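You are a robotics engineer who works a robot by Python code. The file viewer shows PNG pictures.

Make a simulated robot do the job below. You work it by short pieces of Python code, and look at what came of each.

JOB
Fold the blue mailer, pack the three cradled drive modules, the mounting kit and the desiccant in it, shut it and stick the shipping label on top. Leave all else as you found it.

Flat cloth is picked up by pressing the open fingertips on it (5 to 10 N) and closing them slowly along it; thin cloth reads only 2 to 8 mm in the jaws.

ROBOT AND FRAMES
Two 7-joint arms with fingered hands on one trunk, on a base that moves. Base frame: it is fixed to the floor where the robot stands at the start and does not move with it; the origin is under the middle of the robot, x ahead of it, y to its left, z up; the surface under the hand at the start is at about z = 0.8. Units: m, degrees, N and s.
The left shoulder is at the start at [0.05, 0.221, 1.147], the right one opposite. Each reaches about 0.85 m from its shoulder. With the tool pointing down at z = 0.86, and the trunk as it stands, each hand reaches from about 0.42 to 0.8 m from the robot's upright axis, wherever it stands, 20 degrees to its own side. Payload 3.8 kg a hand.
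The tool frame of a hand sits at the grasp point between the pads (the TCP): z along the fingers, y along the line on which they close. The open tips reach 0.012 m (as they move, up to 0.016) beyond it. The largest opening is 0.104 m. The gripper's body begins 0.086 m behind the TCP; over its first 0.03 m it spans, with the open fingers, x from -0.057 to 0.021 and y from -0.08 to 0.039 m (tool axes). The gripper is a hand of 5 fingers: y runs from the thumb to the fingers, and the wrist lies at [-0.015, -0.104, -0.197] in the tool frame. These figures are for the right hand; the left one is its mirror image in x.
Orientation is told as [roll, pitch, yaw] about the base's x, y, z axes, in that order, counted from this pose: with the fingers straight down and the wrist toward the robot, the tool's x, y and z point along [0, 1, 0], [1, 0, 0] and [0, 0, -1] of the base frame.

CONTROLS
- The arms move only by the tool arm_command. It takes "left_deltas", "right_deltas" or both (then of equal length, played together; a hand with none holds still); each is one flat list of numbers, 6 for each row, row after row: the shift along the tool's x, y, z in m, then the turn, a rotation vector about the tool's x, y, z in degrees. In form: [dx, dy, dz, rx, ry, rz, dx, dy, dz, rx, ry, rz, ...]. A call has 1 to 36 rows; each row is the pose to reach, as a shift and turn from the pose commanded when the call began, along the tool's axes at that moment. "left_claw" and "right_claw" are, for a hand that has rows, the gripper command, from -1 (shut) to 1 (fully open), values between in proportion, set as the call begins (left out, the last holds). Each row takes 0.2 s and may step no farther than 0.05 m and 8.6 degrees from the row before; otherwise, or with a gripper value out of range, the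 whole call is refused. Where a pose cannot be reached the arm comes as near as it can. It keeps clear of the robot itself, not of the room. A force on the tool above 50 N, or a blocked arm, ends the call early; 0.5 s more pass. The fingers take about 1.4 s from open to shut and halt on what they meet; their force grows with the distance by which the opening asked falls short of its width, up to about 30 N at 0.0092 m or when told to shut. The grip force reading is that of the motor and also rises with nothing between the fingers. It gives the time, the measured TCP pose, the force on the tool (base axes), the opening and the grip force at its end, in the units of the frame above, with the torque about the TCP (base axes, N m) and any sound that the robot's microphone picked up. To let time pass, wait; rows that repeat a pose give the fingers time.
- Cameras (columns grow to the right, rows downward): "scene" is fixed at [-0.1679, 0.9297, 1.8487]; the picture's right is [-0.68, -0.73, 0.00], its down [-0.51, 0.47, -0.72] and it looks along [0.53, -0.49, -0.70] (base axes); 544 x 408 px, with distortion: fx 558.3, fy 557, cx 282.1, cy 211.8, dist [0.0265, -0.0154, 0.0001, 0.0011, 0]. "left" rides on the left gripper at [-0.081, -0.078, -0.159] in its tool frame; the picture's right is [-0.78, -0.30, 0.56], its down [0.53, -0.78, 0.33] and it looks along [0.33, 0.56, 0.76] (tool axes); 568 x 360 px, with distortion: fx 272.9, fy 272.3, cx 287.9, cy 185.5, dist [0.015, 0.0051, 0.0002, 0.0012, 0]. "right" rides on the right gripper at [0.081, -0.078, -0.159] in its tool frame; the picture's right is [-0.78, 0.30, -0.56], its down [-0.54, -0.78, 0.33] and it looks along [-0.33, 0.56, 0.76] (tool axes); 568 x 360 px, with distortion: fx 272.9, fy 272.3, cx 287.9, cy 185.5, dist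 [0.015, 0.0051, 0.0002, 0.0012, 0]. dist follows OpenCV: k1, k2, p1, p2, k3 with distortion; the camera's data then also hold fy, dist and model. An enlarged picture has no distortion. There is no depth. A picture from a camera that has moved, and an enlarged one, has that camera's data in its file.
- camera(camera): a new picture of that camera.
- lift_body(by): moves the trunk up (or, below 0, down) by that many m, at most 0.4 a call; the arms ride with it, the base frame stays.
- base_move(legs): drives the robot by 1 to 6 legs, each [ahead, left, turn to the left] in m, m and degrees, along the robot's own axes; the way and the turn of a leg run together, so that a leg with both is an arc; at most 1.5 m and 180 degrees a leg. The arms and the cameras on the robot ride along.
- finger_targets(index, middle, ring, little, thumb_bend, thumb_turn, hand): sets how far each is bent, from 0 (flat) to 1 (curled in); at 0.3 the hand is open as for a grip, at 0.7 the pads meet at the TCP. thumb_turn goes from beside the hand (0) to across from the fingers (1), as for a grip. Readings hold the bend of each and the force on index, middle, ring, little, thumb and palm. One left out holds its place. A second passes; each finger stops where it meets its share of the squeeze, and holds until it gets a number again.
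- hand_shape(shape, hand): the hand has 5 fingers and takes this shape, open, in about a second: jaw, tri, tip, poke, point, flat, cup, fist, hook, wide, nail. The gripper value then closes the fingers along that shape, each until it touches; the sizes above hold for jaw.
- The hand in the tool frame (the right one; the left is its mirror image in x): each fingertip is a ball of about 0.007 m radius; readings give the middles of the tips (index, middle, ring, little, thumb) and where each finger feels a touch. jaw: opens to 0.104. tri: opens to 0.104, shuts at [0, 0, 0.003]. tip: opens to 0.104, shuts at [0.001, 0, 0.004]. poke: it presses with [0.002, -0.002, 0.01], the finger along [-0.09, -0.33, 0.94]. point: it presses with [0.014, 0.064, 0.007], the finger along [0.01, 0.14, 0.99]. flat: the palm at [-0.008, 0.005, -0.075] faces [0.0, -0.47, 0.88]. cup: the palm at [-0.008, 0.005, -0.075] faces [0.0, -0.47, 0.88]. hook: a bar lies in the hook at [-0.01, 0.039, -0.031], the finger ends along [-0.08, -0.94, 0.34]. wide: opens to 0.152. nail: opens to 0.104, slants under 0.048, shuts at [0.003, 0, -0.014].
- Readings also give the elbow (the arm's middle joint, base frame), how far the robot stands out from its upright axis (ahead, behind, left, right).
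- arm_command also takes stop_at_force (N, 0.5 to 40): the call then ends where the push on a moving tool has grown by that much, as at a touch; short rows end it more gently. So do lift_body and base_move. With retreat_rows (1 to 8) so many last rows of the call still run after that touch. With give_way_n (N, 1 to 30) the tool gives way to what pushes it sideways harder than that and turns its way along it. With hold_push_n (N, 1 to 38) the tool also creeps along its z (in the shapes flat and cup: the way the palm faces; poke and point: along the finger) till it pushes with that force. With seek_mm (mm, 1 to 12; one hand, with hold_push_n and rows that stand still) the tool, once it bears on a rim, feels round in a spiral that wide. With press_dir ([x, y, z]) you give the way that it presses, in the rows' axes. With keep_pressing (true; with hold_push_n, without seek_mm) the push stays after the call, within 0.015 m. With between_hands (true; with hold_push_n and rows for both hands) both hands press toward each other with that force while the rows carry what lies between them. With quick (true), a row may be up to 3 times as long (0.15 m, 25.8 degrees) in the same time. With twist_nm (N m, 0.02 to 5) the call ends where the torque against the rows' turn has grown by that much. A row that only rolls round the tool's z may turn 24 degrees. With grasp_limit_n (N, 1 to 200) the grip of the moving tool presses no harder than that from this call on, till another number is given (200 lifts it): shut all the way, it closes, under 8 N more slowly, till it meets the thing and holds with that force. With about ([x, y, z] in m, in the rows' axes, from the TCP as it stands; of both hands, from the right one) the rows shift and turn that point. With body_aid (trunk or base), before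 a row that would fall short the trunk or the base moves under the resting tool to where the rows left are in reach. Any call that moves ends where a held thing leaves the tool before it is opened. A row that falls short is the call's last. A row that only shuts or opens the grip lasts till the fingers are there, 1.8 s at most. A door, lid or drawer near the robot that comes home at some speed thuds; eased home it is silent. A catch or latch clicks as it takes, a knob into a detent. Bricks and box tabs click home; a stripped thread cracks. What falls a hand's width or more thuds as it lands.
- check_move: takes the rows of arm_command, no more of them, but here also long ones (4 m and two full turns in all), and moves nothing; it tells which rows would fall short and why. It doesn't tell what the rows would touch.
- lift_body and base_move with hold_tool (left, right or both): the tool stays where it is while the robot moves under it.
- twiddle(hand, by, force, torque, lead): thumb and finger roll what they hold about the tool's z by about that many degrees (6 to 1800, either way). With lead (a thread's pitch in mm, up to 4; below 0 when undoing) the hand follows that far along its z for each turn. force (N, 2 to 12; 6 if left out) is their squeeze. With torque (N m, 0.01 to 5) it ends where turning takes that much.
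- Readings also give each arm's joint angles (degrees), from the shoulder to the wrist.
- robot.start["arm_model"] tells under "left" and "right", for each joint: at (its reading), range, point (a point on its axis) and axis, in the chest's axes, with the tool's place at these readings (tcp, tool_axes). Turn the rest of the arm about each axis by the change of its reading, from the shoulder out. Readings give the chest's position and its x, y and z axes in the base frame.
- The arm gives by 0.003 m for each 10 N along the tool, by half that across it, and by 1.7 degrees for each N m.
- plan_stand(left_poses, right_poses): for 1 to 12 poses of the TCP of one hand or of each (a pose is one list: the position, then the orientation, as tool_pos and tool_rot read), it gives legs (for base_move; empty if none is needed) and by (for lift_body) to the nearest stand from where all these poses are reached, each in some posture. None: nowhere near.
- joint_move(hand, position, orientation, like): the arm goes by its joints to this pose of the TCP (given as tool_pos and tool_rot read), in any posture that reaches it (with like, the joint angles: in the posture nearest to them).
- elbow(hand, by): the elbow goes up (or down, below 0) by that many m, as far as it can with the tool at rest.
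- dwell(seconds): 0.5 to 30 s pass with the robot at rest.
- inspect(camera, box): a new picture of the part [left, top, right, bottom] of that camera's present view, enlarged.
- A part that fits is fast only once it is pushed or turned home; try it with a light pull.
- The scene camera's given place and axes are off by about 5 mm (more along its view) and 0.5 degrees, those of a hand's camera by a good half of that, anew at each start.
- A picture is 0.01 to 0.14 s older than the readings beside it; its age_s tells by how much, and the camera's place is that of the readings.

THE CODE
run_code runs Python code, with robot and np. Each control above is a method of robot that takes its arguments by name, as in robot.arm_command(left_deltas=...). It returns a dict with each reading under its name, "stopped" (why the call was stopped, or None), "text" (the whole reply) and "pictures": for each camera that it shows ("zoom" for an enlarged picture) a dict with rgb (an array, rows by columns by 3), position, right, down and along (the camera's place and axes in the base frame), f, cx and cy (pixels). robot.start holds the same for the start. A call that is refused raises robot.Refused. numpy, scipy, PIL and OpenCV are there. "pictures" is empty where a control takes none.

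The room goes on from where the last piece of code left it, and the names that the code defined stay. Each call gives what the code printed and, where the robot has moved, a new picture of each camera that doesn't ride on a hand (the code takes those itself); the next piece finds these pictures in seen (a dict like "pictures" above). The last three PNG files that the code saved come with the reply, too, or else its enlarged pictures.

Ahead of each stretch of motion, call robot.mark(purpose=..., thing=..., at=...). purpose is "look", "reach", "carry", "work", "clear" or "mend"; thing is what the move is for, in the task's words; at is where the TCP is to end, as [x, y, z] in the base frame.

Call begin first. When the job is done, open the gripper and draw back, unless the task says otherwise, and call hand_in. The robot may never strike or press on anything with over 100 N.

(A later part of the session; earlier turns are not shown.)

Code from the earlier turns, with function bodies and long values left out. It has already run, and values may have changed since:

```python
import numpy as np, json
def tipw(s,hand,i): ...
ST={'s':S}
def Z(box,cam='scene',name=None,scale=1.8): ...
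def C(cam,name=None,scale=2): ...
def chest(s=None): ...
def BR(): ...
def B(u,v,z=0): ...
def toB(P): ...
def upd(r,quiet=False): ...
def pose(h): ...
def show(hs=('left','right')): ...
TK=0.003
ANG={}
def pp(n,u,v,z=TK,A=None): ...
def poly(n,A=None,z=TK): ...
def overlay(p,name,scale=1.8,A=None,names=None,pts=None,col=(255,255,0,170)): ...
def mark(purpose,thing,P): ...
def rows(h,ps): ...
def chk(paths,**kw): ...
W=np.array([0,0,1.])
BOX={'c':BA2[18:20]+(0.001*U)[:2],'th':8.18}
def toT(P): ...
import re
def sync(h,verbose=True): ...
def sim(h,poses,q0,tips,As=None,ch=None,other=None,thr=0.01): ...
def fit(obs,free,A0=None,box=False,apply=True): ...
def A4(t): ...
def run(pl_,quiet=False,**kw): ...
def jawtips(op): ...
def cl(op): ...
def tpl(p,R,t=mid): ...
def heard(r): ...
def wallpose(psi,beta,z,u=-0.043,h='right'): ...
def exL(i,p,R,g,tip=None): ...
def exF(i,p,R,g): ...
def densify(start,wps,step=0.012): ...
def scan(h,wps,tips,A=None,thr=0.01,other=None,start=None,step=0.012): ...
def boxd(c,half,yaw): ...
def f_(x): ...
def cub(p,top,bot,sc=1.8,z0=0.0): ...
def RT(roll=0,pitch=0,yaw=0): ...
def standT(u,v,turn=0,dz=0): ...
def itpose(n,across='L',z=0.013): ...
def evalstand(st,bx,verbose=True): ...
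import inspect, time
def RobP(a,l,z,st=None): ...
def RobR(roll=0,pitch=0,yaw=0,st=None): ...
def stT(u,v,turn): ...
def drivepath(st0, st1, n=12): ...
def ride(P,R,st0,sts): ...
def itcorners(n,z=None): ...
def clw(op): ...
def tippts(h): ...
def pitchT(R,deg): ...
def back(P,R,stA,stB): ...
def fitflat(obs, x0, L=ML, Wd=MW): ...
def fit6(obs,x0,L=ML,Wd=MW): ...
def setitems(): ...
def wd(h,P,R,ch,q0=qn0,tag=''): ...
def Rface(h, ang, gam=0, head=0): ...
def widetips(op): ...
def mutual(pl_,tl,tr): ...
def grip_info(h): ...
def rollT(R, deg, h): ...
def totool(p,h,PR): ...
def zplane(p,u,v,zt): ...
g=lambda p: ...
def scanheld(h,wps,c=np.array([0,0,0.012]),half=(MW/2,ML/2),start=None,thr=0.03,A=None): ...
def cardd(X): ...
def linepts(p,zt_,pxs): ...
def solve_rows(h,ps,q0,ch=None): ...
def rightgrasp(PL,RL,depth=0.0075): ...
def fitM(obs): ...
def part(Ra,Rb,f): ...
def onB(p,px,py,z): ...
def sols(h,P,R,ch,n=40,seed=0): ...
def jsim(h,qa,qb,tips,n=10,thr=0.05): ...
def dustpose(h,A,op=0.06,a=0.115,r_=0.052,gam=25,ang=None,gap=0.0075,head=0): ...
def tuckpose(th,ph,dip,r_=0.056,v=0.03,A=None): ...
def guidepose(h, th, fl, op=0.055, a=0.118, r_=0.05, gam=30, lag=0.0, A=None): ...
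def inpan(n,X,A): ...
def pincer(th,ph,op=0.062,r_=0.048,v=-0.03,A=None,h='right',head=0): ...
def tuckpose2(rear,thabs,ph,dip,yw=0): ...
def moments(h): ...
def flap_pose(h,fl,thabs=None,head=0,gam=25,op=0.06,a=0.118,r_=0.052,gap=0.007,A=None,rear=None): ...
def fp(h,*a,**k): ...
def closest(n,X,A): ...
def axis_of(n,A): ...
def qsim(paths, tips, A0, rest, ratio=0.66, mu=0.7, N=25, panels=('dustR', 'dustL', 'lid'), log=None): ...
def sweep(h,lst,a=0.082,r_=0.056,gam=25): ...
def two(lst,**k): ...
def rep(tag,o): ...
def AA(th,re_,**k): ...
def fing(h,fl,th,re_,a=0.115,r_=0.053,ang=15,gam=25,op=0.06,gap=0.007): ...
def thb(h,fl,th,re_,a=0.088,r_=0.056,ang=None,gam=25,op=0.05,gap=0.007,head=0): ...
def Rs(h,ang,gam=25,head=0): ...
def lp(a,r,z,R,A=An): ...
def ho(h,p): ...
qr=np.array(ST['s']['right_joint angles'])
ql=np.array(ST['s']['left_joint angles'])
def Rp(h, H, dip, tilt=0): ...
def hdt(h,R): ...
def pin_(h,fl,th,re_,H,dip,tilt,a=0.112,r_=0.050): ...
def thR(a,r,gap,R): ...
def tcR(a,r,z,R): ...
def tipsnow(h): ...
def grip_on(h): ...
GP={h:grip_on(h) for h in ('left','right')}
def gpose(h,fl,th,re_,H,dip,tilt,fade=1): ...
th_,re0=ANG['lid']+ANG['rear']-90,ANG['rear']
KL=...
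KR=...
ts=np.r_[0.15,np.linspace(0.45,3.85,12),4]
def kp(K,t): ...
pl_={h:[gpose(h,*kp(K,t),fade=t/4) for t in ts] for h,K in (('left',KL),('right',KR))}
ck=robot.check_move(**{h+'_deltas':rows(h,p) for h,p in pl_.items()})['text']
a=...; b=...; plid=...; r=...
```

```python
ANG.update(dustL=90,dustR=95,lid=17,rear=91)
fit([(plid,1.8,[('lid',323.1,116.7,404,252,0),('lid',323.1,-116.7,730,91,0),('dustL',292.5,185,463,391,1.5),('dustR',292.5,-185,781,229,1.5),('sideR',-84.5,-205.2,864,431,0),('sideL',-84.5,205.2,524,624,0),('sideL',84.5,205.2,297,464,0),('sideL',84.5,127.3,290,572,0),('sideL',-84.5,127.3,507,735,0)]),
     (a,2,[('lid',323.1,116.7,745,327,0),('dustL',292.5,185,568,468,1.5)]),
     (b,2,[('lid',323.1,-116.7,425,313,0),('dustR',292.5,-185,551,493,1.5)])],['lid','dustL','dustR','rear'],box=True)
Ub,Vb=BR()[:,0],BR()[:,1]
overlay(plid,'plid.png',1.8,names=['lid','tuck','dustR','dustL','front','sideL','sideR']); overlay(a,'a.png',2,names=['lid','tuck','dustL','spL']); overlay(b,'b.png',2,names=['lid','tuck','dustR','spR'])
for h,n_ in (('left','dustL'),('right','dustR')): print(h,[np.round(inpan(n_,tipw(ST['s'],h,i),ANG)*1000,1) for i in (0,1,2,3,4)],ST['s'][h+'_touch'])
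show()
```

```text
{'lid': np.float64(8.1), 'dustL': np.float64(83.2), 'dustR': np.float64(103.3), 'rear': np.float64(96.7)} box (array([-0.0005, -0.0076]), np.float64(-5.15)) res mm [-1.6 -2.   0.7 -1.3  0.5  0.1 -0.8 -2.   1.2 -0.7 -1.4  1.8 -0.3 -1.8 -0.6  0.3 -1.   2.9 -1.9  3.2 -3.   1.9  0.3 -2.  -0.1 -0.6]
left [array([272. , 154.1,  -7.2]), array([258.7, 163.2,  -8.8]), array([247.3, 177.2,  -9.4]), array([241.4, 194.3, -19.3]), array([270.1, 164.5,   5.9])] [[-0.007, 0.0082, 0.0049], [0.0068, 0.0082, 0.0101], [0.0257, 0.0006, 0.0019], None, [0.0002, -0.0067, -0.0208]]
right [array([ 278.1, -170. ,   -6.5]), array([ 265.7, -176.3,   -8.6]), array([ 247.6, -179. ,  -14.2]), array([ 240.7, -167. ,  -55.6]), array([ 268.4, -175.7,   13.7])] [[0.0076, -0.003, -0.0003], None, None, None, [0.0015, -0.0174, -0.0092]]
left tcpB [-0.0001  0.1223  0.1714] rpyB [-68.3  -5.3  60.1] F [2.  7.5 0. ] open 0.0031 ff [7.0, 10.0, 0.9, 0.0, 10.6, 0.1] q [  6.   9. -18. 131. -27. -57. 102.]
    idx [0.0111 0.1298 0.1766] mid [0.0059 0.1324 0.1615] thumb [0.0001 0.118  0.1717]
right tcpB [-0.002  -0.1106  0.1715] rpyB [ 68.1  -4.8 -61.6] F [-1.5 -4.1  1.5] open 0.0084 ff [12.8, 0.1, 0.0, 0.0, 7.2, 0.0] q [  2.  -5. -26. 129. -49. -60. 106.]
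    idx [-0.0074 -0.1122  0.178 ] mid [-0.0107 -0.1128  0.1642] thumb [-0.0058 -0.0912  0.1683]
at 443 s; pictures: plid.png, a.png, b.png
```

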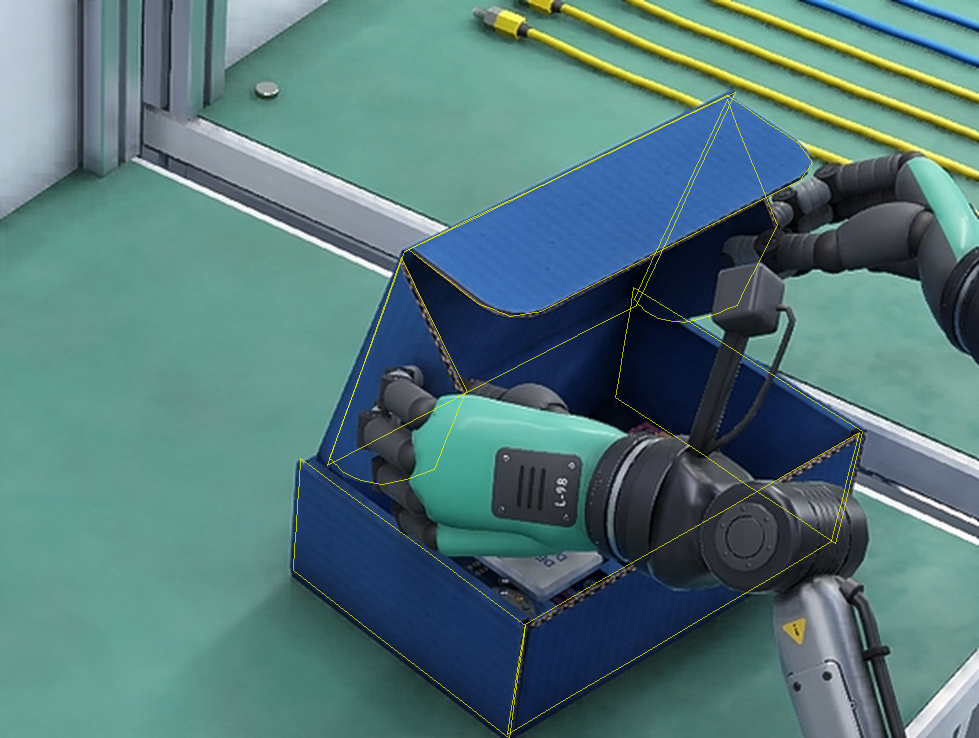

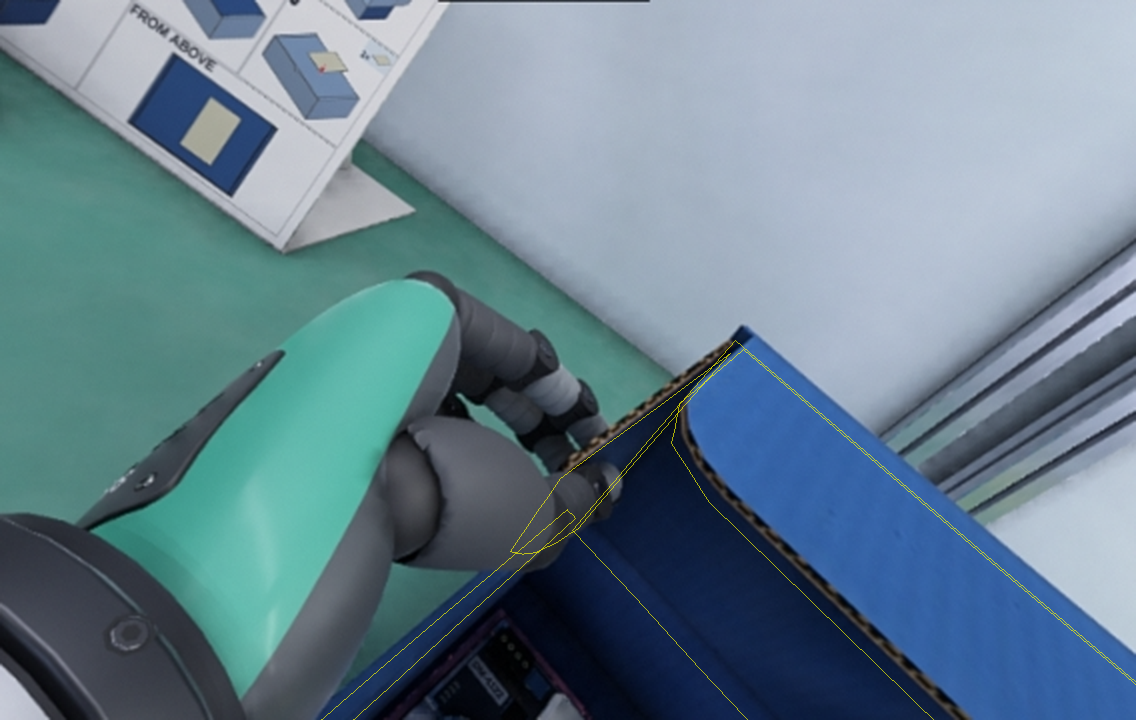

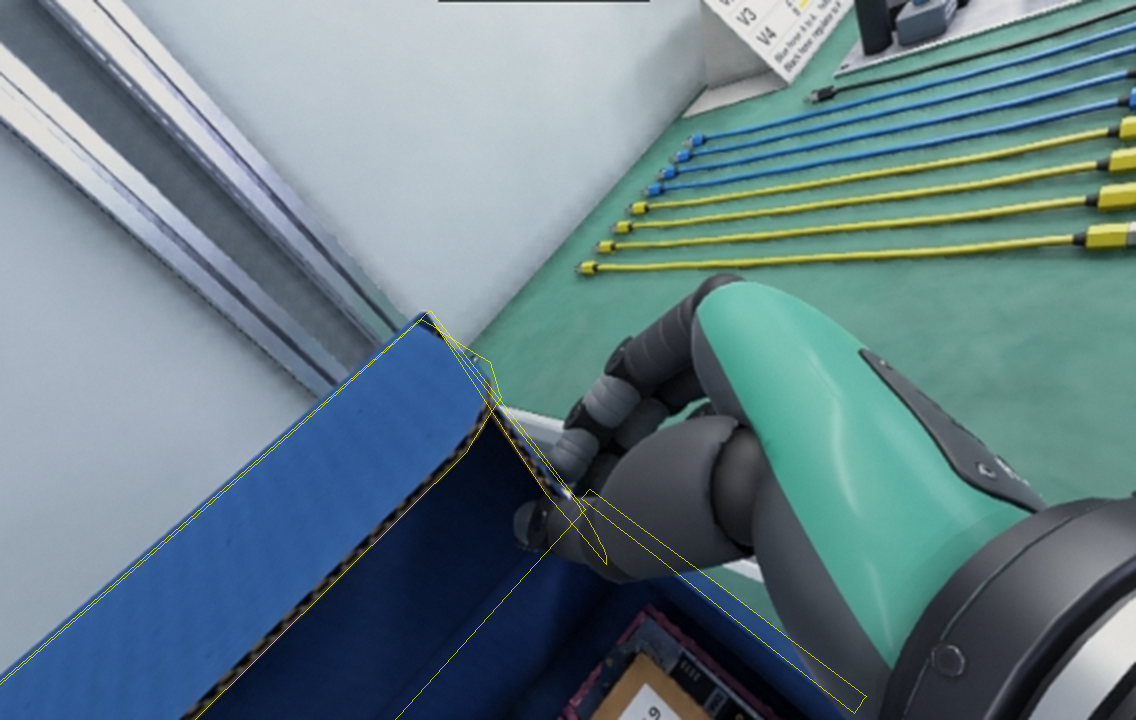

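```python
fit([(plid,1.8,[('lid',324.5,118,404,252,0),('lid',324.5,-118,730,91,0),('lid',160.3,118,317,457,0),('dustL',292.5,185,463,391,1.5),('dustR',292.5,-185,781,229,1.5),('sideR',-84.5,-205.2,864,431,0),('sideL',-84.5,205.2,524,624,0),('sideL',84.5,205.2,297,464,0),('sideL',84.5,127.3,290,572,0),('sideL',-84.5,127.3,507,735,0)]),
     (a,2,[('lid',324.5,118,745,327,0),('dustL',292.5,185,568,468,1.5)]),
     (b,2,[('lid',324.5,-118,425,313,0),('dustR',292.5,-185,551,493,1.5)])],['lid','dustL','dustR','rear'],box=True)
Ub,Vb=BR()[:,0],BR()[:,1]
GP={h:grip_on(h) for h in ('left','right')}; print(GP)
ch=chest(); qr=np.array(ST['s']['right_joint angles']); ql=np.array(ST['s']['left_joint angles'])
th_,re0=ANG['lid']+ANG['rear']-90,ANG['rear']
KL=np.array([(ANG['dustL'],th_,re0,*hdt('left',pose('left')[1])),(98,24,re0,17,19,5),(98,33,re0,17,16,5),(96,42,re0,17,13,5)])
KR=np.array([(ANG['dustR'],th_,re0,*hdt('right',pose('right')[1])),(99,24,re0,27,20,5),(99,33,re0,27,18,5),(97,42,re0,27,16,5)])
print(np.round(KL[0]),np.round(KR[0]))
TLn=np.array(ST['s']['left_fingertips'])*[-1,1,1]; TRn=np.array(ST['s']['right_fingertips'])
for h,K,q_,T_,K2,h2 in (('left',KL,ql,TLn,KR,'right'),('right',KR,qr,TRn,KL,'left')):
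    for k_,k2 in zip(K,K2):
        q_=sim(h,[gpose(h,*k_,fade=0)],q_,T_,[AA(k_[1],k_[2],dustL=k_[0],dustR=k_[0])],ch,other=(h2,*gpose(h2,*k2,fade=0),None))
```

```text
{'lid': np.float64(12.2), 'dustL': np.float64(83.6), 'dustR': np.float64(102.6), 'rear': np.float64(93.8)} box (array([0.0001, 0.    ]), np.float64(-5.11)) res mm [-2.5 -2.1  1.6 -2.4  0.2  0.8 -0.2  0.8 -1.6 -1.3  1.1 -0.8 -1.4  1.8 -0.3 -1.8 -0.6  0.3 -1.   2.9 -2.5  1.8 -2.9  2.8  0.7 -3.5  0.7 -0.7]
{'left': (array([0.0003, 0.004 , 0.0031]), array([ 0.2694,  0.1629, -0.0012])), 'right': (array([-0.0011, -0.0104, -0.0003]), array([ 0.2721, -0.1758,  0.0035]))}
[84. 16. 94. 28. 22.  6.] [103.  16.  94.  26.  22.   5.]
    0 q[  6  10 -18 131 -27 -58 103] e0.000/0 w[-0.22  0.12  0.22] left dustL:thumbtip -4
    0 q[  3   3 -25 128 -50 -60 116] e0.000/0 w[-0.23  0.07  0.2 ] left dustL:thumbtip -4
    0 q[ -1   6 -27 128 -55 -57 125] e0.000/0 w[-0.24  0.07  0.18] left dustL:thumbtip -4
    0 q[ -4   8 -27 127 -60 -53 134] e0.000/0 w[-0.25  0.07  0.15] left tuck:thumbbase 9; efL:littletip 10; sideL:littletip 4; spL:littletip 3; inL:littletip 7; dustL:thumbtip -4
    0 q[  4  -2 -27 129 -49 -63 108] e0.000/0 w[-0.22 -0.1   0.22] right dustR:indextip -1
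    0 q[  1   3 -28 130 -50 -61 115] e0.000/0 w[-0.23 -0.11  0.2 ] right dustR:indextip -1
    0 q[ -3   6 -30 130 -54 -58 122] e0.000/0 w[-0.25 -0.11  0.18] right dustR:indextip -1
    0 q[ -5   9 -30 129 -59 -55 130] e0.000/0 w[-0.26 -0.11  0.16] right spR:ringtip 9; dustR:indextip -0
at 443 s; pictures: none, as the robot has not moved
```

```python
KL[2,4]=17; KL[3,4]=15
def seg_(ts): return {h:[gpose(h,*kp(K,t),fade=0) for t in ts] for h,K in (('left',KL),('right',KR))}
pl_=seg_([0.15,0.4,0.65,0.88,1.0])
sync('left',False); sync('right',False)
ck=robot.check_move(**{h+'_deltas':rows(h,p) for h,p in seg_(np.linspace(0.2,3,12)).items()})['text']; print(ck[:200])
if ck.startswith('every row'):
    mark('work','dust flaps and lid',pl_['right'][-1][0]); r=run(pl_,grasp_limit_n=7)
    show(); b=C('right','b.png'); a=C('left','a.png'); plid=Z([290,65,430,205],'scene','plid.png')
    A_=AA(24,re0,dustL=98,dustR=99); overlay(plid,'plid.png',1.8,A=A_,names=['lid','dustR','dustL','sideL','sideR'])
```

```text
every row is in reach
left fingertips at the last pose, as now bent (base frame): [[0.533, 0.002, 0.935], [0.528, 0.003, 0.92], [0.519, 0.003, 0.904], [0.505, 0.013, 0.893], [0.523, -0.011, 0.93]]
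rig
  | left joints allow a turn about the tool's z of: [160.0, -30.0]
  | right joints allow a turn about the tool's z of: [20.0, -160.0]
left tcpB [-0.0131  0.1108  0.1629] rpyB [-71.   -4.2  71.1] F [2.1 3.9 1.4] open 0.0026 ff [3.7, 5.4, 0.5, 0.1, 5.6, 0.0] q [  5.   8. -28. 129. -47. -64. 120.]
    idx [-0.0038  0.1221  0.1683] mid [-0.0091  0.121   0.152 ] thumb [-0.011   0.1066  0.1621]
right tcpB [-0.0157 -0.1157  0.1579] rpyB [ 69.9  -4.4 -61.3] F [ 1.2 -2.5  0.4] open 0.0079 ff [6.7, 1.6, 0.0, 0.0, 5.3, 0.1] q [  2.   6. -30. 131. -49. -63. 117.]
    idx [-0.0196 -0.1186  0.1639] mid [-0.0259 -0.1178  0.1505] thumb [-0.0193 -0.0974  0.1547]
at 444 s; pictures: scene, b.png, a.png, plid.png
```

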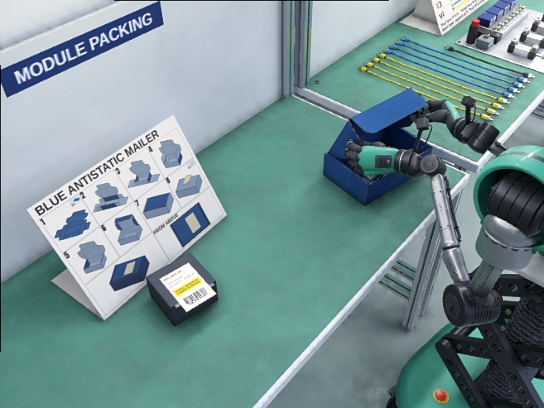

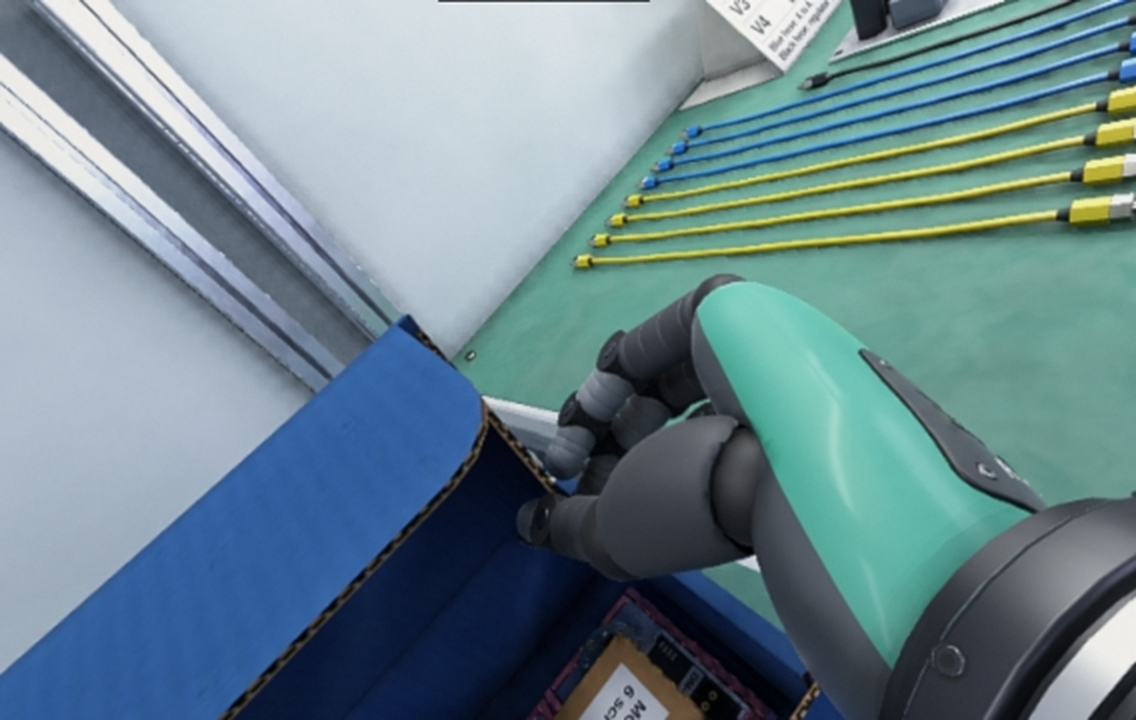

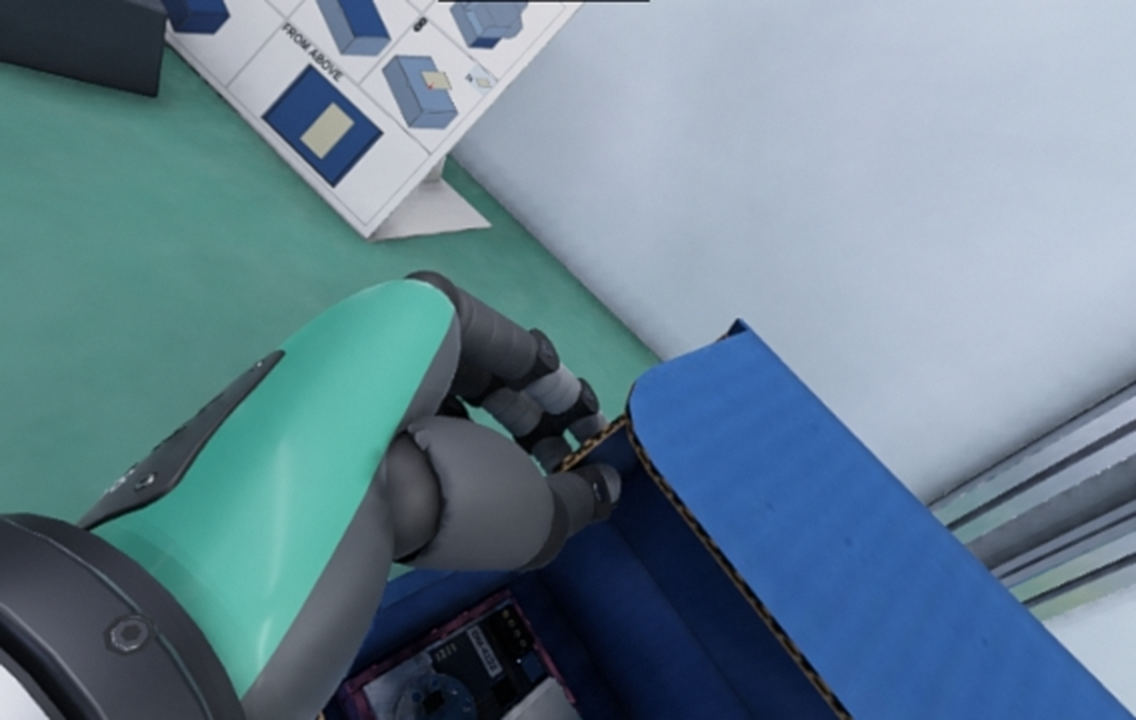

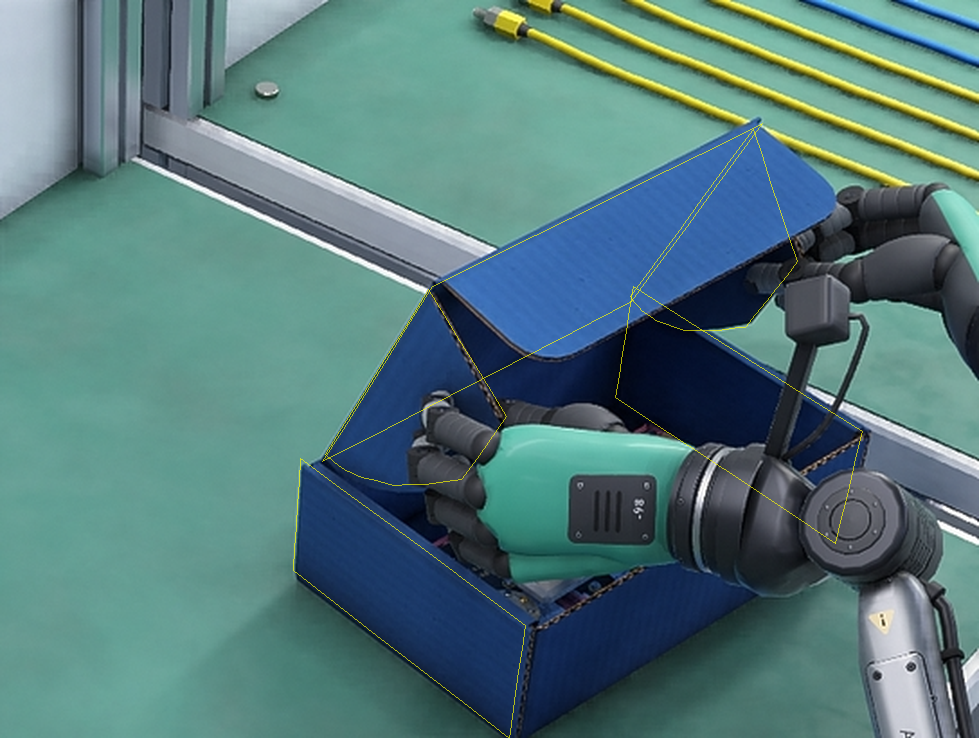

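```python
pl_=seg_(np.r_[1.1,np.linspace(1.35,2.85,6),3.0])
sync('left',False); sync('right',False)
mark('work','lid, dust flaps inside',pl_['right'][-1][0]); r=run(pl_)
show(); b=C('right','b.png'); a=C('left','a.png'); plid=Z([290,65,430,205],'scene','plid.png')
A_=AA(42,re0,dustL=96,dustR=97); overlay(plid,'plid.png',1.8,A=A_,names=['lid','dustR','dustL','sideL','sideR','tuck']);
```

```text
| left joints allow a turn about the tool's z of: [160.0, -40.0]
  | right joints allow a turn about the tool's z of: [40.0, -170.0]
left tcpB [-0.0319  0.1122  0.1326] rpyB [-74.7  -5.   71.2] F [-0.1  1.6  3.1] open 0.0024 ff [2.8, 4.2, 0.5, 0.0, 5.4, 0.0] q [ -1.  14. -30. 128. -55. -60. 133.]
    idx [-0.0233  0.1231  0.1385] mid [-0.0272  0.1223  0.1219] thumb [-0.0308  0.1077  0.1316]
right tcpB [-0.0354 -0.1176  0.1228] rpyB [ 73.7  -4.7 -61.4] F [-1.2 -1.8  1.2] open 0.0074 ff [2.7, 3.9, 0.1, 0.1, 5.4, 0.0] q [ -2.  14. -33. 129. -57. -60. 134.]
    idx [-0.0403 -0.1195  0.1306] mid [-0.0451 -0.1199  0.1155] thumb [-0.0395 -0.1007  0.1203]
at 446 s; pictures: scene, b.png, a.png, plid.png
```

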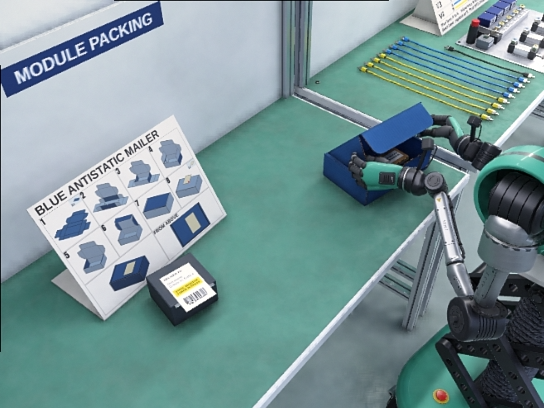

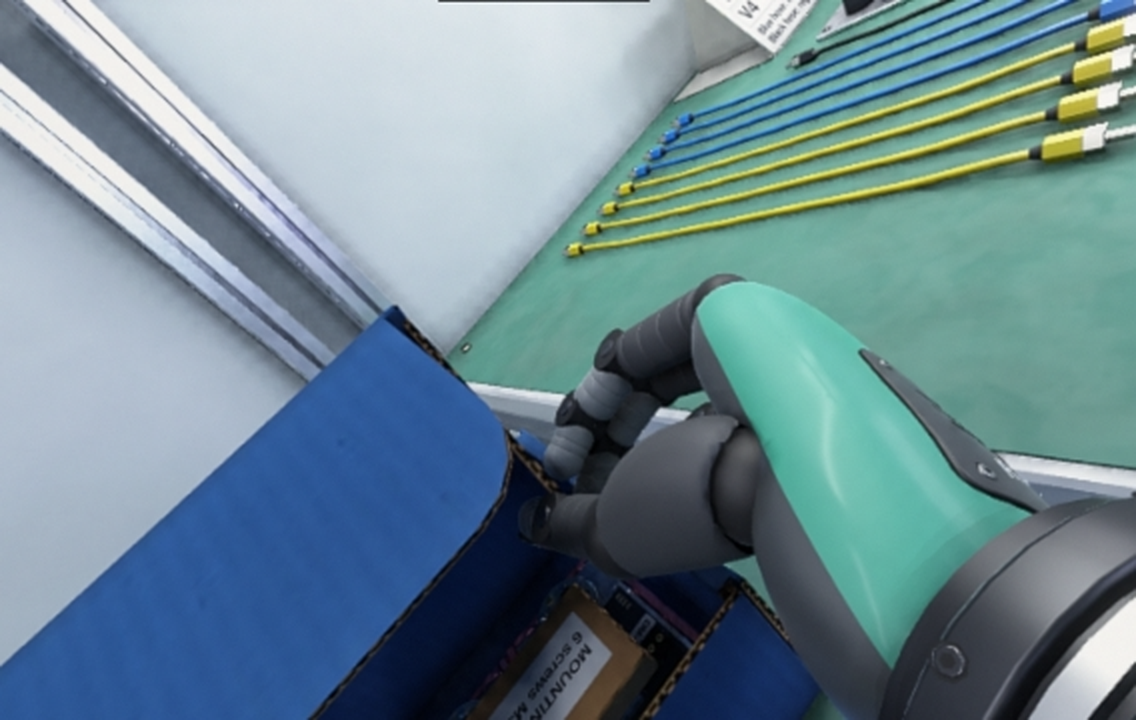

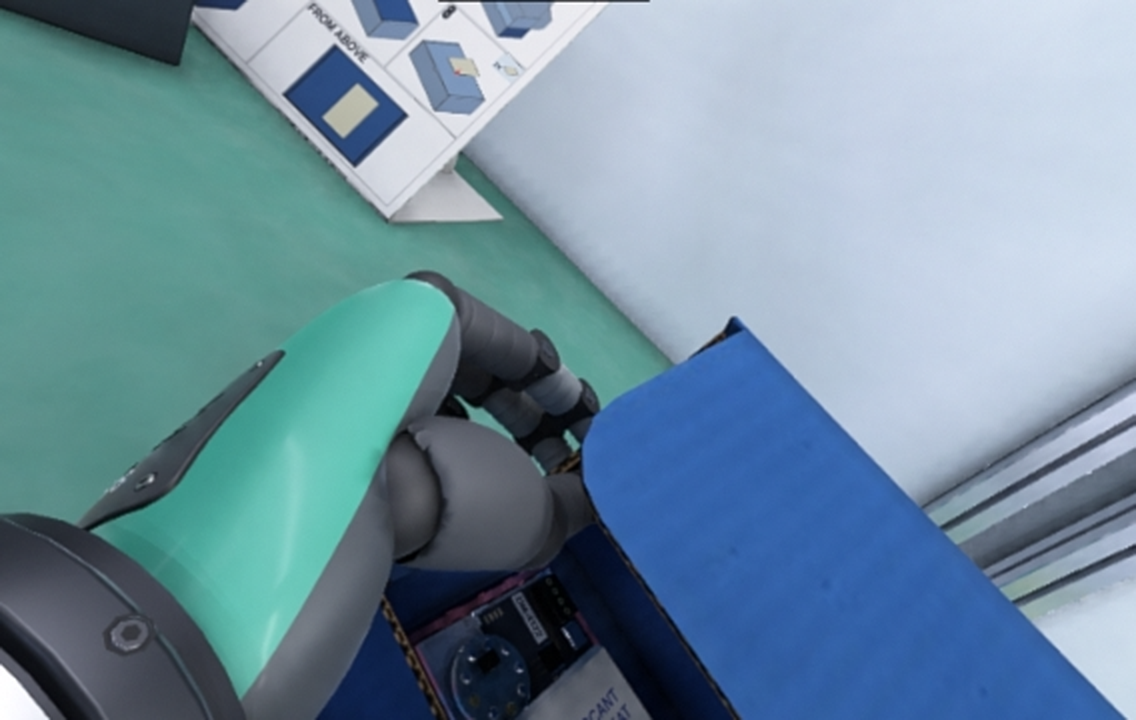

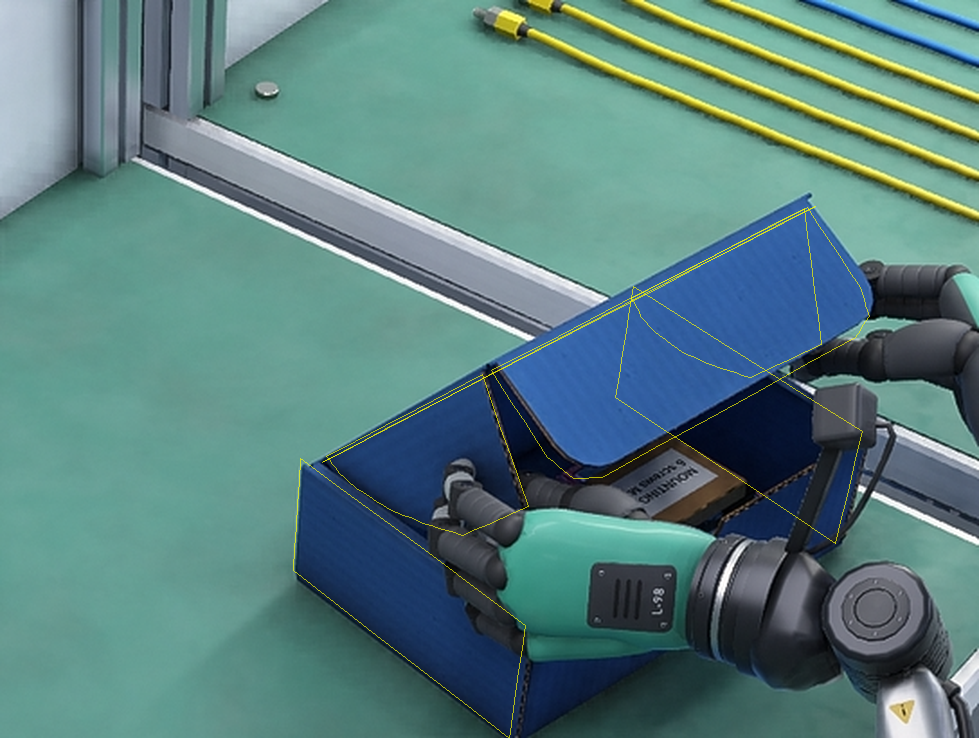

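```python
ANG.update(A_)
p0=Z([305,95,445,225],'scene','p0.png')
fit([(plid,1.8,[('lid',324.5,118,490,364,0),('lid',324.5,-118,808,194,0),('lid',160.3,118,324,460,0),('dustL',292.5,185,526,506,1.5),('sideL',84.5,205.2,302,466,0),('sideL',84.5,127.3,296,577,0),('tuck',388.3,106.6,572,461,0),('tuck',388.3,-106.6,872,297,0)]),
     (a,2,[('lid',324.5,118,735,317,0),('tuck',388.3,106.6,585,437,0)]),
     (b,2,[('lid',324.5,-118,394,306,0),('dustR',292.5,-185,556,490,1.5),('tuck',388.3,-106.6,505,440,0),('front',-160.5,-124.7,737,581,1.5)])],['lid','dustL','dustR','rear','tuck'],box=True)
Ub,Vb=BR()[:,0],BR()[:,1]
overlay(p0,'p0.png',1.8,names=['lid','dustR','dustL','sideL','front','tuck']); overlay(b,'b.png',2,names=['lid','tuck','dustR','spR','front']); show()
print([np.round(toB(x),4) for x in poly('dustR')]); print(toT(B(0,0,0)),BOX)
```

```text
{'lid': np.float64(37.8), 'dustL': np.float64(93.8), 'dustR': np.float64(97.2), 'rear': np.float64(92.2), 'tuck': np.float64(76.3)} box (array([-0.0032,  0.0005]), np.float64(-4.61)) res mm [-3.7 -1.1  1.4 -2.4 -2.7  0.3 -1.  -1.5 -1.  -0.3 -1.9  0.3  4.2  0.2  1.3  0.3 -2.3  1.4 -2.6  2.7 -1.2 -4.7  0.   0.   0.   0.3  1.1  2. ]
left tcpB [-0.0278  0.112   0.1326] rpyB [-74.7  -5.   70.7] F [-0.1  1.6  3.1] open 0.0024 ff [2.8, 4.2, 0.5, 0.0, 5.4, 0.0] q [ -1.  14. -30. 128. -55. -60. 133.]
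    idx [-0.019   0.1228  0.1385] mid [-0.0229  0.1221  0.1219] thumb [-0.0267  0.1075  0.1316]
right tcpB [-0.0333 -0.1177  0.1228] rpyB [ 73.7  -4.7 -61.9] F [-1.3 -1.8  1.2] open 0.0074 ff [2.7, 3.9, 0.1, 0.1, 5.4, 0.0] q [ -2.  14. -33. 129. -57. -60. 134.]
    idx [-0.0382 -0.1196  0.1306] mid [-0.0429 -0.1199  0.1155] thumb [-0.0372 -0.1009  0.1203]
[array([ 0.0782, -0.1152,  0.0812]), array([ 0.0684, -0.1138,  0.0755]), array([ 0.0562, -0.1124,  0.0731]), array([ 0.0322, -0.1101,  0.0738]), array([ 0.0087, -0.1084,  0.0802]), array([-0.0174, -0.1066,  0.0897]), array([-0.0563, -0.1066,  0.136 ]), array([-0.0202, -0.1152,  0.1983])]
[ 0.0187 -0.0254  0.    ] {'c': array([ 0.543 , -0.1208]), 'th': np.float64(-4.606575411548208)}
at 446 s; pictures: p0.png, b.png
```

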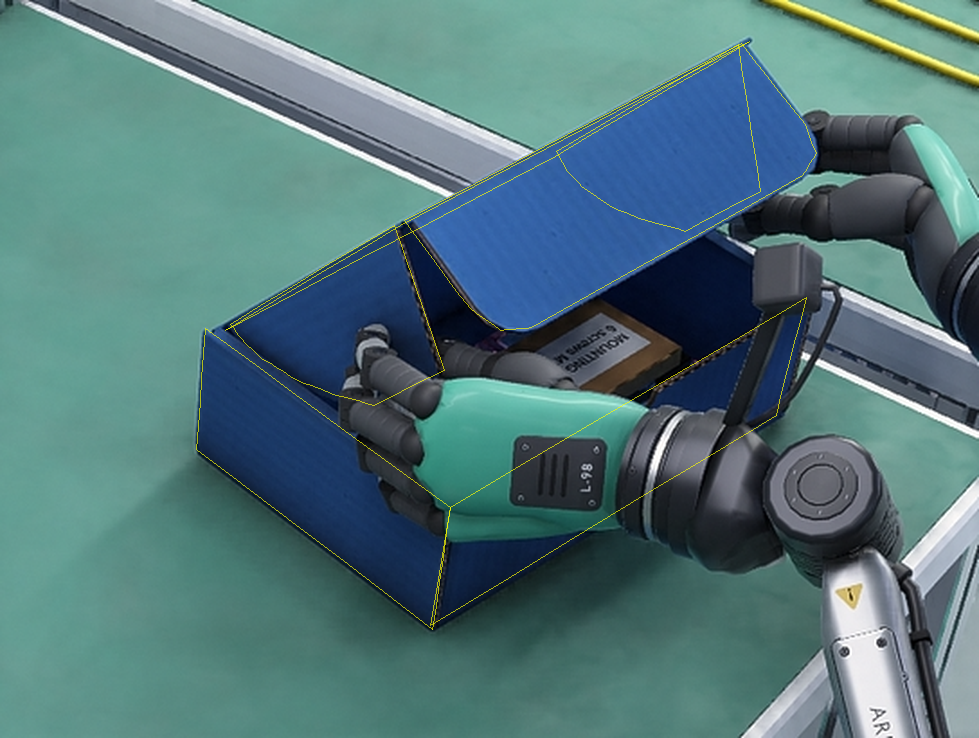

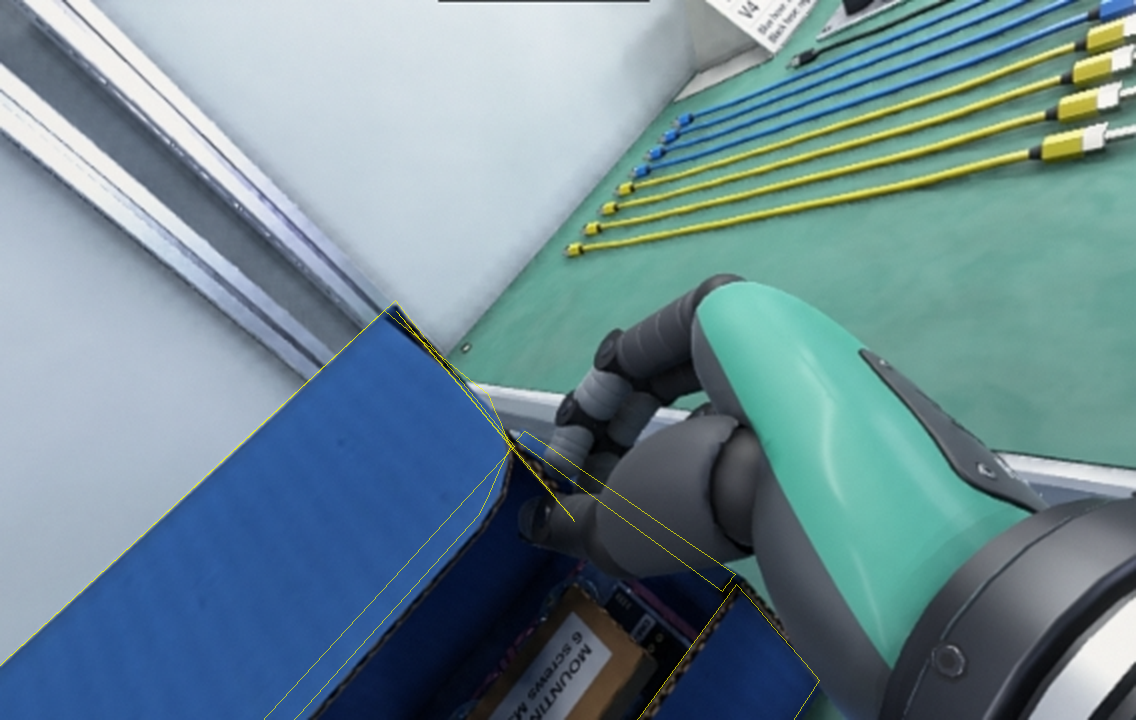

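```python
ch=chest(); qr=np.array(ST['s']['right_joint angles']); ql=np.array(ST['s']['left_joint angles'])
print('front top inner',toB(pp('front',-0.1605,0,TK)),'outer',toB(pp('front',-0.1605,0,0)))
def pcr(th,ph,op=0.056,r_=0.046,re_=92.2,v=0.0):
    (P,R),A,d=pincer(th+90-re_,ph,op,r_,v,{**ANG,'rear':re_,'dustL':90,'dustR':90})
    return (P,R),A,d
PL=[(40,77),(45,86),(50,96),(55,104),(60,109),(64,110),(67,108),(69,106)]
PP=[]
for th,ph in PL:
    (P,R),A,d=pcr(th,ph); PP.append((P,R)); T_=jawtips(0.056)
    print(th,ph,'dip',d,'tcp',toB(P),'mid a',np.round(inpan('lid',P+R@T_[1],A),4),'thumb',toB(P+R@T_[4]),'tip',toB(pp('tuck',0.39435,0,0,A)))
Aq={**ANG,'dustL':90,'dustR':90}
for mu in (0.3,0.7):
    o,_=qsim2({'right':PP},{'right':jawtips(0.056)},Aq,{'lid':0,'rear':50,'tuck':75,'dustR':90,'dustL':90},0.66,mu,N=25,panels=('tuck','lid'),log=['rear','lid','tuck'])
sim('right',PP,[20,20,-20,110,0,-60,0],jawtips(0.056),[pcr(*x)[1] for x in PL],ch);
```

```text
front top inner [-0.0833 -0.      0.0785] outer [-0.0863 -0.      0.0785]
40 77 dip 92.0 tcp [-0.0331 -0.      0.195 ] mid a [ 0.2931 -0.011  -0.0071] thumb [-0.069  -0.      0.1897] tip [-0.0883  0.      0.172 ]
45 86 dip 84.0 tcp [-0.0401  0.      0.1799] mid a [ 0.2889 -0.011  -0.0072] thumb [-0.0749  0.      0.1696] tip [-0.0894 -0.      0.1478]
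50 96 dip 77.5 tcp [-0.0436 -0.      0.1636] mid a [ 0.2823 -0.011  -0.007 ] thumb [-0.077  -0.      0.1495] tip [-0.0853  0.      0.1247]
55 104 dip 72.5 tcp [-0.0453  0.      0.1487] mid a [ 0.2758 -0.011  -0.007 ] thumb [-0.0773  0.      0.1317] tip [-0.0798 -0.      0.1057]
60 109 dip 68.0 tcp [-0.047  -0.      0.1355] mid a [ 0.2713 -0.011  -0.007 ] thumb [-0.0776 -0.      0.1161] tip [-0.0756  0.      0.09  ]
64 110 dip 64.0 tcp [-0.0499  0.      0.1263] mid a [ 0.2705 -0.011  -0.0071] thumb [-0.0791 -0.      0.1048] tip [-0.0748 -0.      0.0789]
67 108 dip 61.0 tcp [-0.0539  0.      0.1198] mid a [ 0.2721 -0.011  -0.0069] thumb [-0.0818 -0.      0.0968] tip [-0.0771  0.      0.071 ]
69 106 dip 58.5 tcp [-0.057   0.      0.1157] mid a [ 0.2742 -0.011  -0.0071] thumb [-0.084   0.      0.0915] tip [-0.0792 -0.      0.0657]
1 {'rear': 93, 'lid': 41, 'tuck': 86} abs 44 [ 0.9  0.  -2. ] [0. 0. 0.] {('right', 'tuck'): ('thumbtip', 1.8, [370, 0]), ('right', 'lid'): ('middletip', 0.8, [288, -11])}
2 {'rear': 94, 'lid': 45, 'tuck': 97} abs 49 [ 1.5 -0.  -2.5] [0. 0. 0.] {('right', 'tuck'): ('thumbtip', 2.5, [371, 0]), ('right', 'lid'): ('middletip', 1.2, [281, -11])}
3 {'rear': 94, 'lid': 50, 'tuck': 104} abs 54 [ 2.   0.  -2.7] [0. 0. 0.] {('right', 'tuck'): ('thumbtip', 2.9, [371, 0]), ('right', 'lid'): ('middletip', 1.6, [275, -11])}
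4 {'rear': 92, 'lid': 57, 'tuck': 107} abs 59 [ 2.4 -0.  -2.7] [0. 0. 0.] {('right', 'tuck'): ('thumbtip', 3.0, [371, 0]), ('right', 'lid'): ('middletip', 2.0, [271, -11])}
5 {'rear': 92, 'lid': 62, 'tuck': 107} abs 63 [ 1.8  0.  -2.3] [0. 0. 0.] {('right', 'tuck'): ('thumbtip', 2.6, [371, 0]), ('right', 'lid'): ('middletip', 2.1, [271, -11])}
6 {'rear': 92, 'lid': 64, 'tuck': 107} abs 66 [-0.   0.  -1.6] [0. 0. 0.] {('right', 'tuck'): ('thumbtip', 1.4, [371, 0]), ('right', 'lid'): ('middletip', 2.2, [272, -11])}
7 {'rear': 93, 'lid': 65, 'tuck': 106} abs 68 [ 0.1  0.  -1.6] [0. 0. 0.] {('right', 'tuck'): ('thumbtip', 1.3, [371, 0]), ('right', 'lid'): ('middletip', 1.8, [273, -11])}
1 {'rear': 93, 'lid': 41, 'tuck': 86} abs 44 [ 0.9  0.  -1.8] [0. 0. 0.] {('right', 'tuck'): ('thumbtip', 1.8, [370, 0]), ('right', 'lid'): ('middletip', 0.2, [288, -11])}
2 {'rear': 94, 'lid': 46, 'tuck': 96} abs 49 [ 1.6  0.  -2.2] [0. 0. 0.] {('right', 'tuck'): ('thumbtip', 2.5, [370, 0]), ('right', 'lid'): ('middletip', 0.3, [281, -11])}
3 {'rear': 93, 'lid': 51, 'tuck': 103} abs 54 [ 2.3  0.  -2.5] [0. 0. 0.] {('right', 'tuck'): ('thumbtip', 2.9, [370, 0]), ('right', 'lid'): ('middletip', 0.5, [275, -11])}
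4 {'rear': 92, 'lid': 58, 'tuck': 105} abs 60 [ 2.6 -0.  -2.6] [ 0. -0. -0.] {('right', 'tuck'): ('thumbtip', 2.9, [370, 0]), ('right', 'lid'): ('middletip', 1.1, [272, -11])}
5 {'rear': 91, 'lid': 63, 'tuck': 105} abs 64 [ 1.8 -0.  -2. ] [ 0. -0. -0.] {('right', 'tuck'): ('thumbtip', 2.3, [370, 0]), ('right', 'lid'): ('middletip', 1.2, [272, -11])}
6 {'rear': 91, 'lid': 66, 'tuck': 105} abs 67 [ 0.  -0.  -1.3] [ 0. -0. -0.] {('right', 'tuck'): ('thumbtip', 1.3, [370, 0]), ('right', 'lid'): ('middletip', 1.2, [273, -11])}
7 {'rear': 92, 'lid': 67, 'tuck': 104} abs 69 [ 0.2 -0.  -1.3] [ 0. -0. -0.] {('right', 'tuck'): ('thumbtip', 1.2, [370, 0]), ('right', 'lid'): ('middletip', 1.0, [275, -11])}
    0 q[  41  -20  -26  107  -22 -112   21] e0.005/2 w[-0.13 -0.02  0.39] right lid:middletip 0; tuck:thumbtip 0
    1 q[  37  -15  -33  113  -23 -108   25] e0.000/0 w[-0.16 -0.01  0.36] right lid:middletip 0; tuck:thumbtip -0
    2 q[  33   -8  -38  117  -24 -102   31] e0.000/0 w[-0.19 -0.01  0.33] right lid:middletip 0; tuck:thumbtip 0
    3 q[ 30  -3 -42 120 -26 -97  35] e0.000/0 w[-0.2  -0.01  0.31] right lid:middletip -0; tuck:thumbtip 0
    4 q[ 27   1 -46 121 -29 -92  40] e0.000/0 w[-0.22 -0.01  0.28] right lid:middletip -0; tuck:thumbtip -0
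    5 q[ 26   4 -48 122 -32 -88  44] e0.000/0 w[-0.23 -0.01  0.26] right lid:middletip 0; tuck:thumbtip -0
    6 q[ 24   7 -51 122 -35 -86  47] e0.000/0 w[-0.24 -0.01  0.24] right lid:middletip -0; tuck:thumbtip -0
    7 q[ 23   8 -53 123 -38 -84  50] e0.000/0 w[-0.25 -0.01  0.23] right front:thumbtip 6; lid:middletip 0; tuck:thumbtip 0
at 446 s; pictures: none, as the robot has not moved
```

```python
OPT=0.052
(P5,R5),A5,d5=pcr(40.5,79,op=OPT,r_=0.049); print(d5,toB(P5),inpan('lid',P5+R5@jawtips(OPT)[1],A5))
P_,R_=pose('right')
RW=[(P_-R_[:,2]*0.012,R_),(P_-R_[:,2]*0.048,R_),(B(-0.108,-0.135,0.175),Rp('right',25,35,22)),(B(-0.095,-0.085,0.222),Rp('right',16,60,58)),(B(-0.055,-0.02,0.228),Rp('right',4,82,84)),(P5+W*0.014,R5),(P5+W*0.004,R5)]
oth=('left',*pose('left'),None)
sim('right',densify((P_,R_),RW,0.025),qr,jawtips(OPT),[{**ANG,'dustR':90}]*99,ch,other=oth,thr=0.012)
sync('right',False); chk({'right':RW},step=0.03,rstep=7)
```

```text
16.0 [-0.0691  0.      0.2195] [ 0.3763 -0.011  -0.0087]
    0 q[ -6  17 -33 134 -57 -61 134] e0.000/0 w[-0.28 -0.12  0.16] right 
    1 q[-10  20 -33 139 -57 -62 132] e0.000/0 w[-0.3  -0.14  0.17] right 
    2 q[-10  18 -33 141 -56 -64 122] e0.003/1 w[-0.3  -0.13  0.19] right 
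    3 q[-20  -2 -30 141 -62 -50 104] e0.012/3 w[-0.3  -0.12  0.2 ] right 
    4 q[-29 -20 -30 141 -67 -38  88] e0.020/5 w[-0.3  -0.11  0.21] right 
    5 q[-27 -20 -34 141 -72 -44  83] e0.026/6 w[-0.31 -0.09  0.22] right 
    6 q[-21 -20 -36 141 -68 -51  72] e0.027/6 w[-0.3  -0.09  0.25] right 
    7 q[-15 -20 -38 141 -64 -60  60] e0.027/6 w[-0.29 -0.08  0.27] right 
    8 q[ -8 -20 -38 141 -60 -69  50] e0.024/6 w[-0.28 -0.08  0.29] right 
    9 q[ -2 -20 -38 141 -57 -76  41] e0.020/5 w[-0.28 -0.08  0.31] right 
    10 q[  4 -20 -38 141 -53 -83  33] e0.014/4 w[-0.28 -0.08  0.33] right 
    11 q[  8 -20 -37 141 -50 -88  26] e0.008/2 w[-0.27 -0.08  0.35] right 
    12 q[ 15 -19 -35 139 -44 -95  23] e0.000/0 w[-0.26 -0.08  0.36] right 
    13 q[  23  -19  -33  133  -39 -102   21] e0.000/0 w[-0.24 -0.07  0.38] right 
    14 q[  30  -19  -32  127  -35 -108   20] e0.000/0 w[-0.22 -0.05  0.39] right 
    15 q[  36  -20  -30  121  -31 -112   19] e0.000/0 w[-0.19 -0.04  0.4 ] right 
    16 q[  35  -14  -36  124  -31 -107   23] e0.000/0 w[-0.21 -0.03  0.39] right 
    17 q[  33   -9  -41  127  -32 -103   27] e0.000/0 w[-0.23 -0.03  0.37] right 
    18 q[ 31  -5 -45 129 -35 -98  32] e0.000/0 w[-0.25 -0.03  0.35] right 
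    19 q[ 30   0 -49 130 -39 -92  36] e0.000/0 w[-0.26 -0.02  0.33] right OTHER:cam-cam 21
    20 q[ 28   4 -52 131 -44 -87  41] e0.000/0 w[-0.27 -0.02  0.3 ] right OTHER:cam-cam 12
    21 q[ 27   8 -56 131 -51 -82  47] e0.000/0 w[-0.28 -0.02  0.28] right OTHER:cam-cam 7
    22 q[ 26  11 -58 130 -58 -78  53] e0.000/0 w[-0.29 -0.02  0.25] right OTHER:cam-wrist 8
    23 q[ 26  14 -61 128 -65 -74  59] e0.000/0 w[-0.29 -0.02  0.23] right tuck:thumbtip 12; OTHER:cam-wrist -13
    24 q[ 26  16 -63 126 -73 -72  66] e0.000/0 w[-0.29 -0.02  0.2 ] right tuck:thumbtip 10; OTHER:cam-wrist -34
    25 q[ 26  18 -65 123 -80 -71  73] e0.000/0 w[-0.29 -0.01  0.18] right tuck:thumbtip 1; OTHER:cam-wrist -56
CHECK 26 right hand would fall short: row 4, 5, 6, 7, 8, 9, 10, 11, 12, 13, 14, 15 (row 4: joint 4 at its end (1 is at the shoulder); short by 0.003 m and 1.0 degrees; another posture of the arm reaches the last pose; with body_aid the robot looks for a place from which the rows are in reach)
right fingertips at the last pose, as now bent (base frame): [[0.467, -0.109, 1.026], [0.465, -0.124, 1.022], [0.471, -0.143, 1.023], [0.469, -0.157, 1.064], [0.473, -0.115, 1.006]]
at 446 s; pictures: scene
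```

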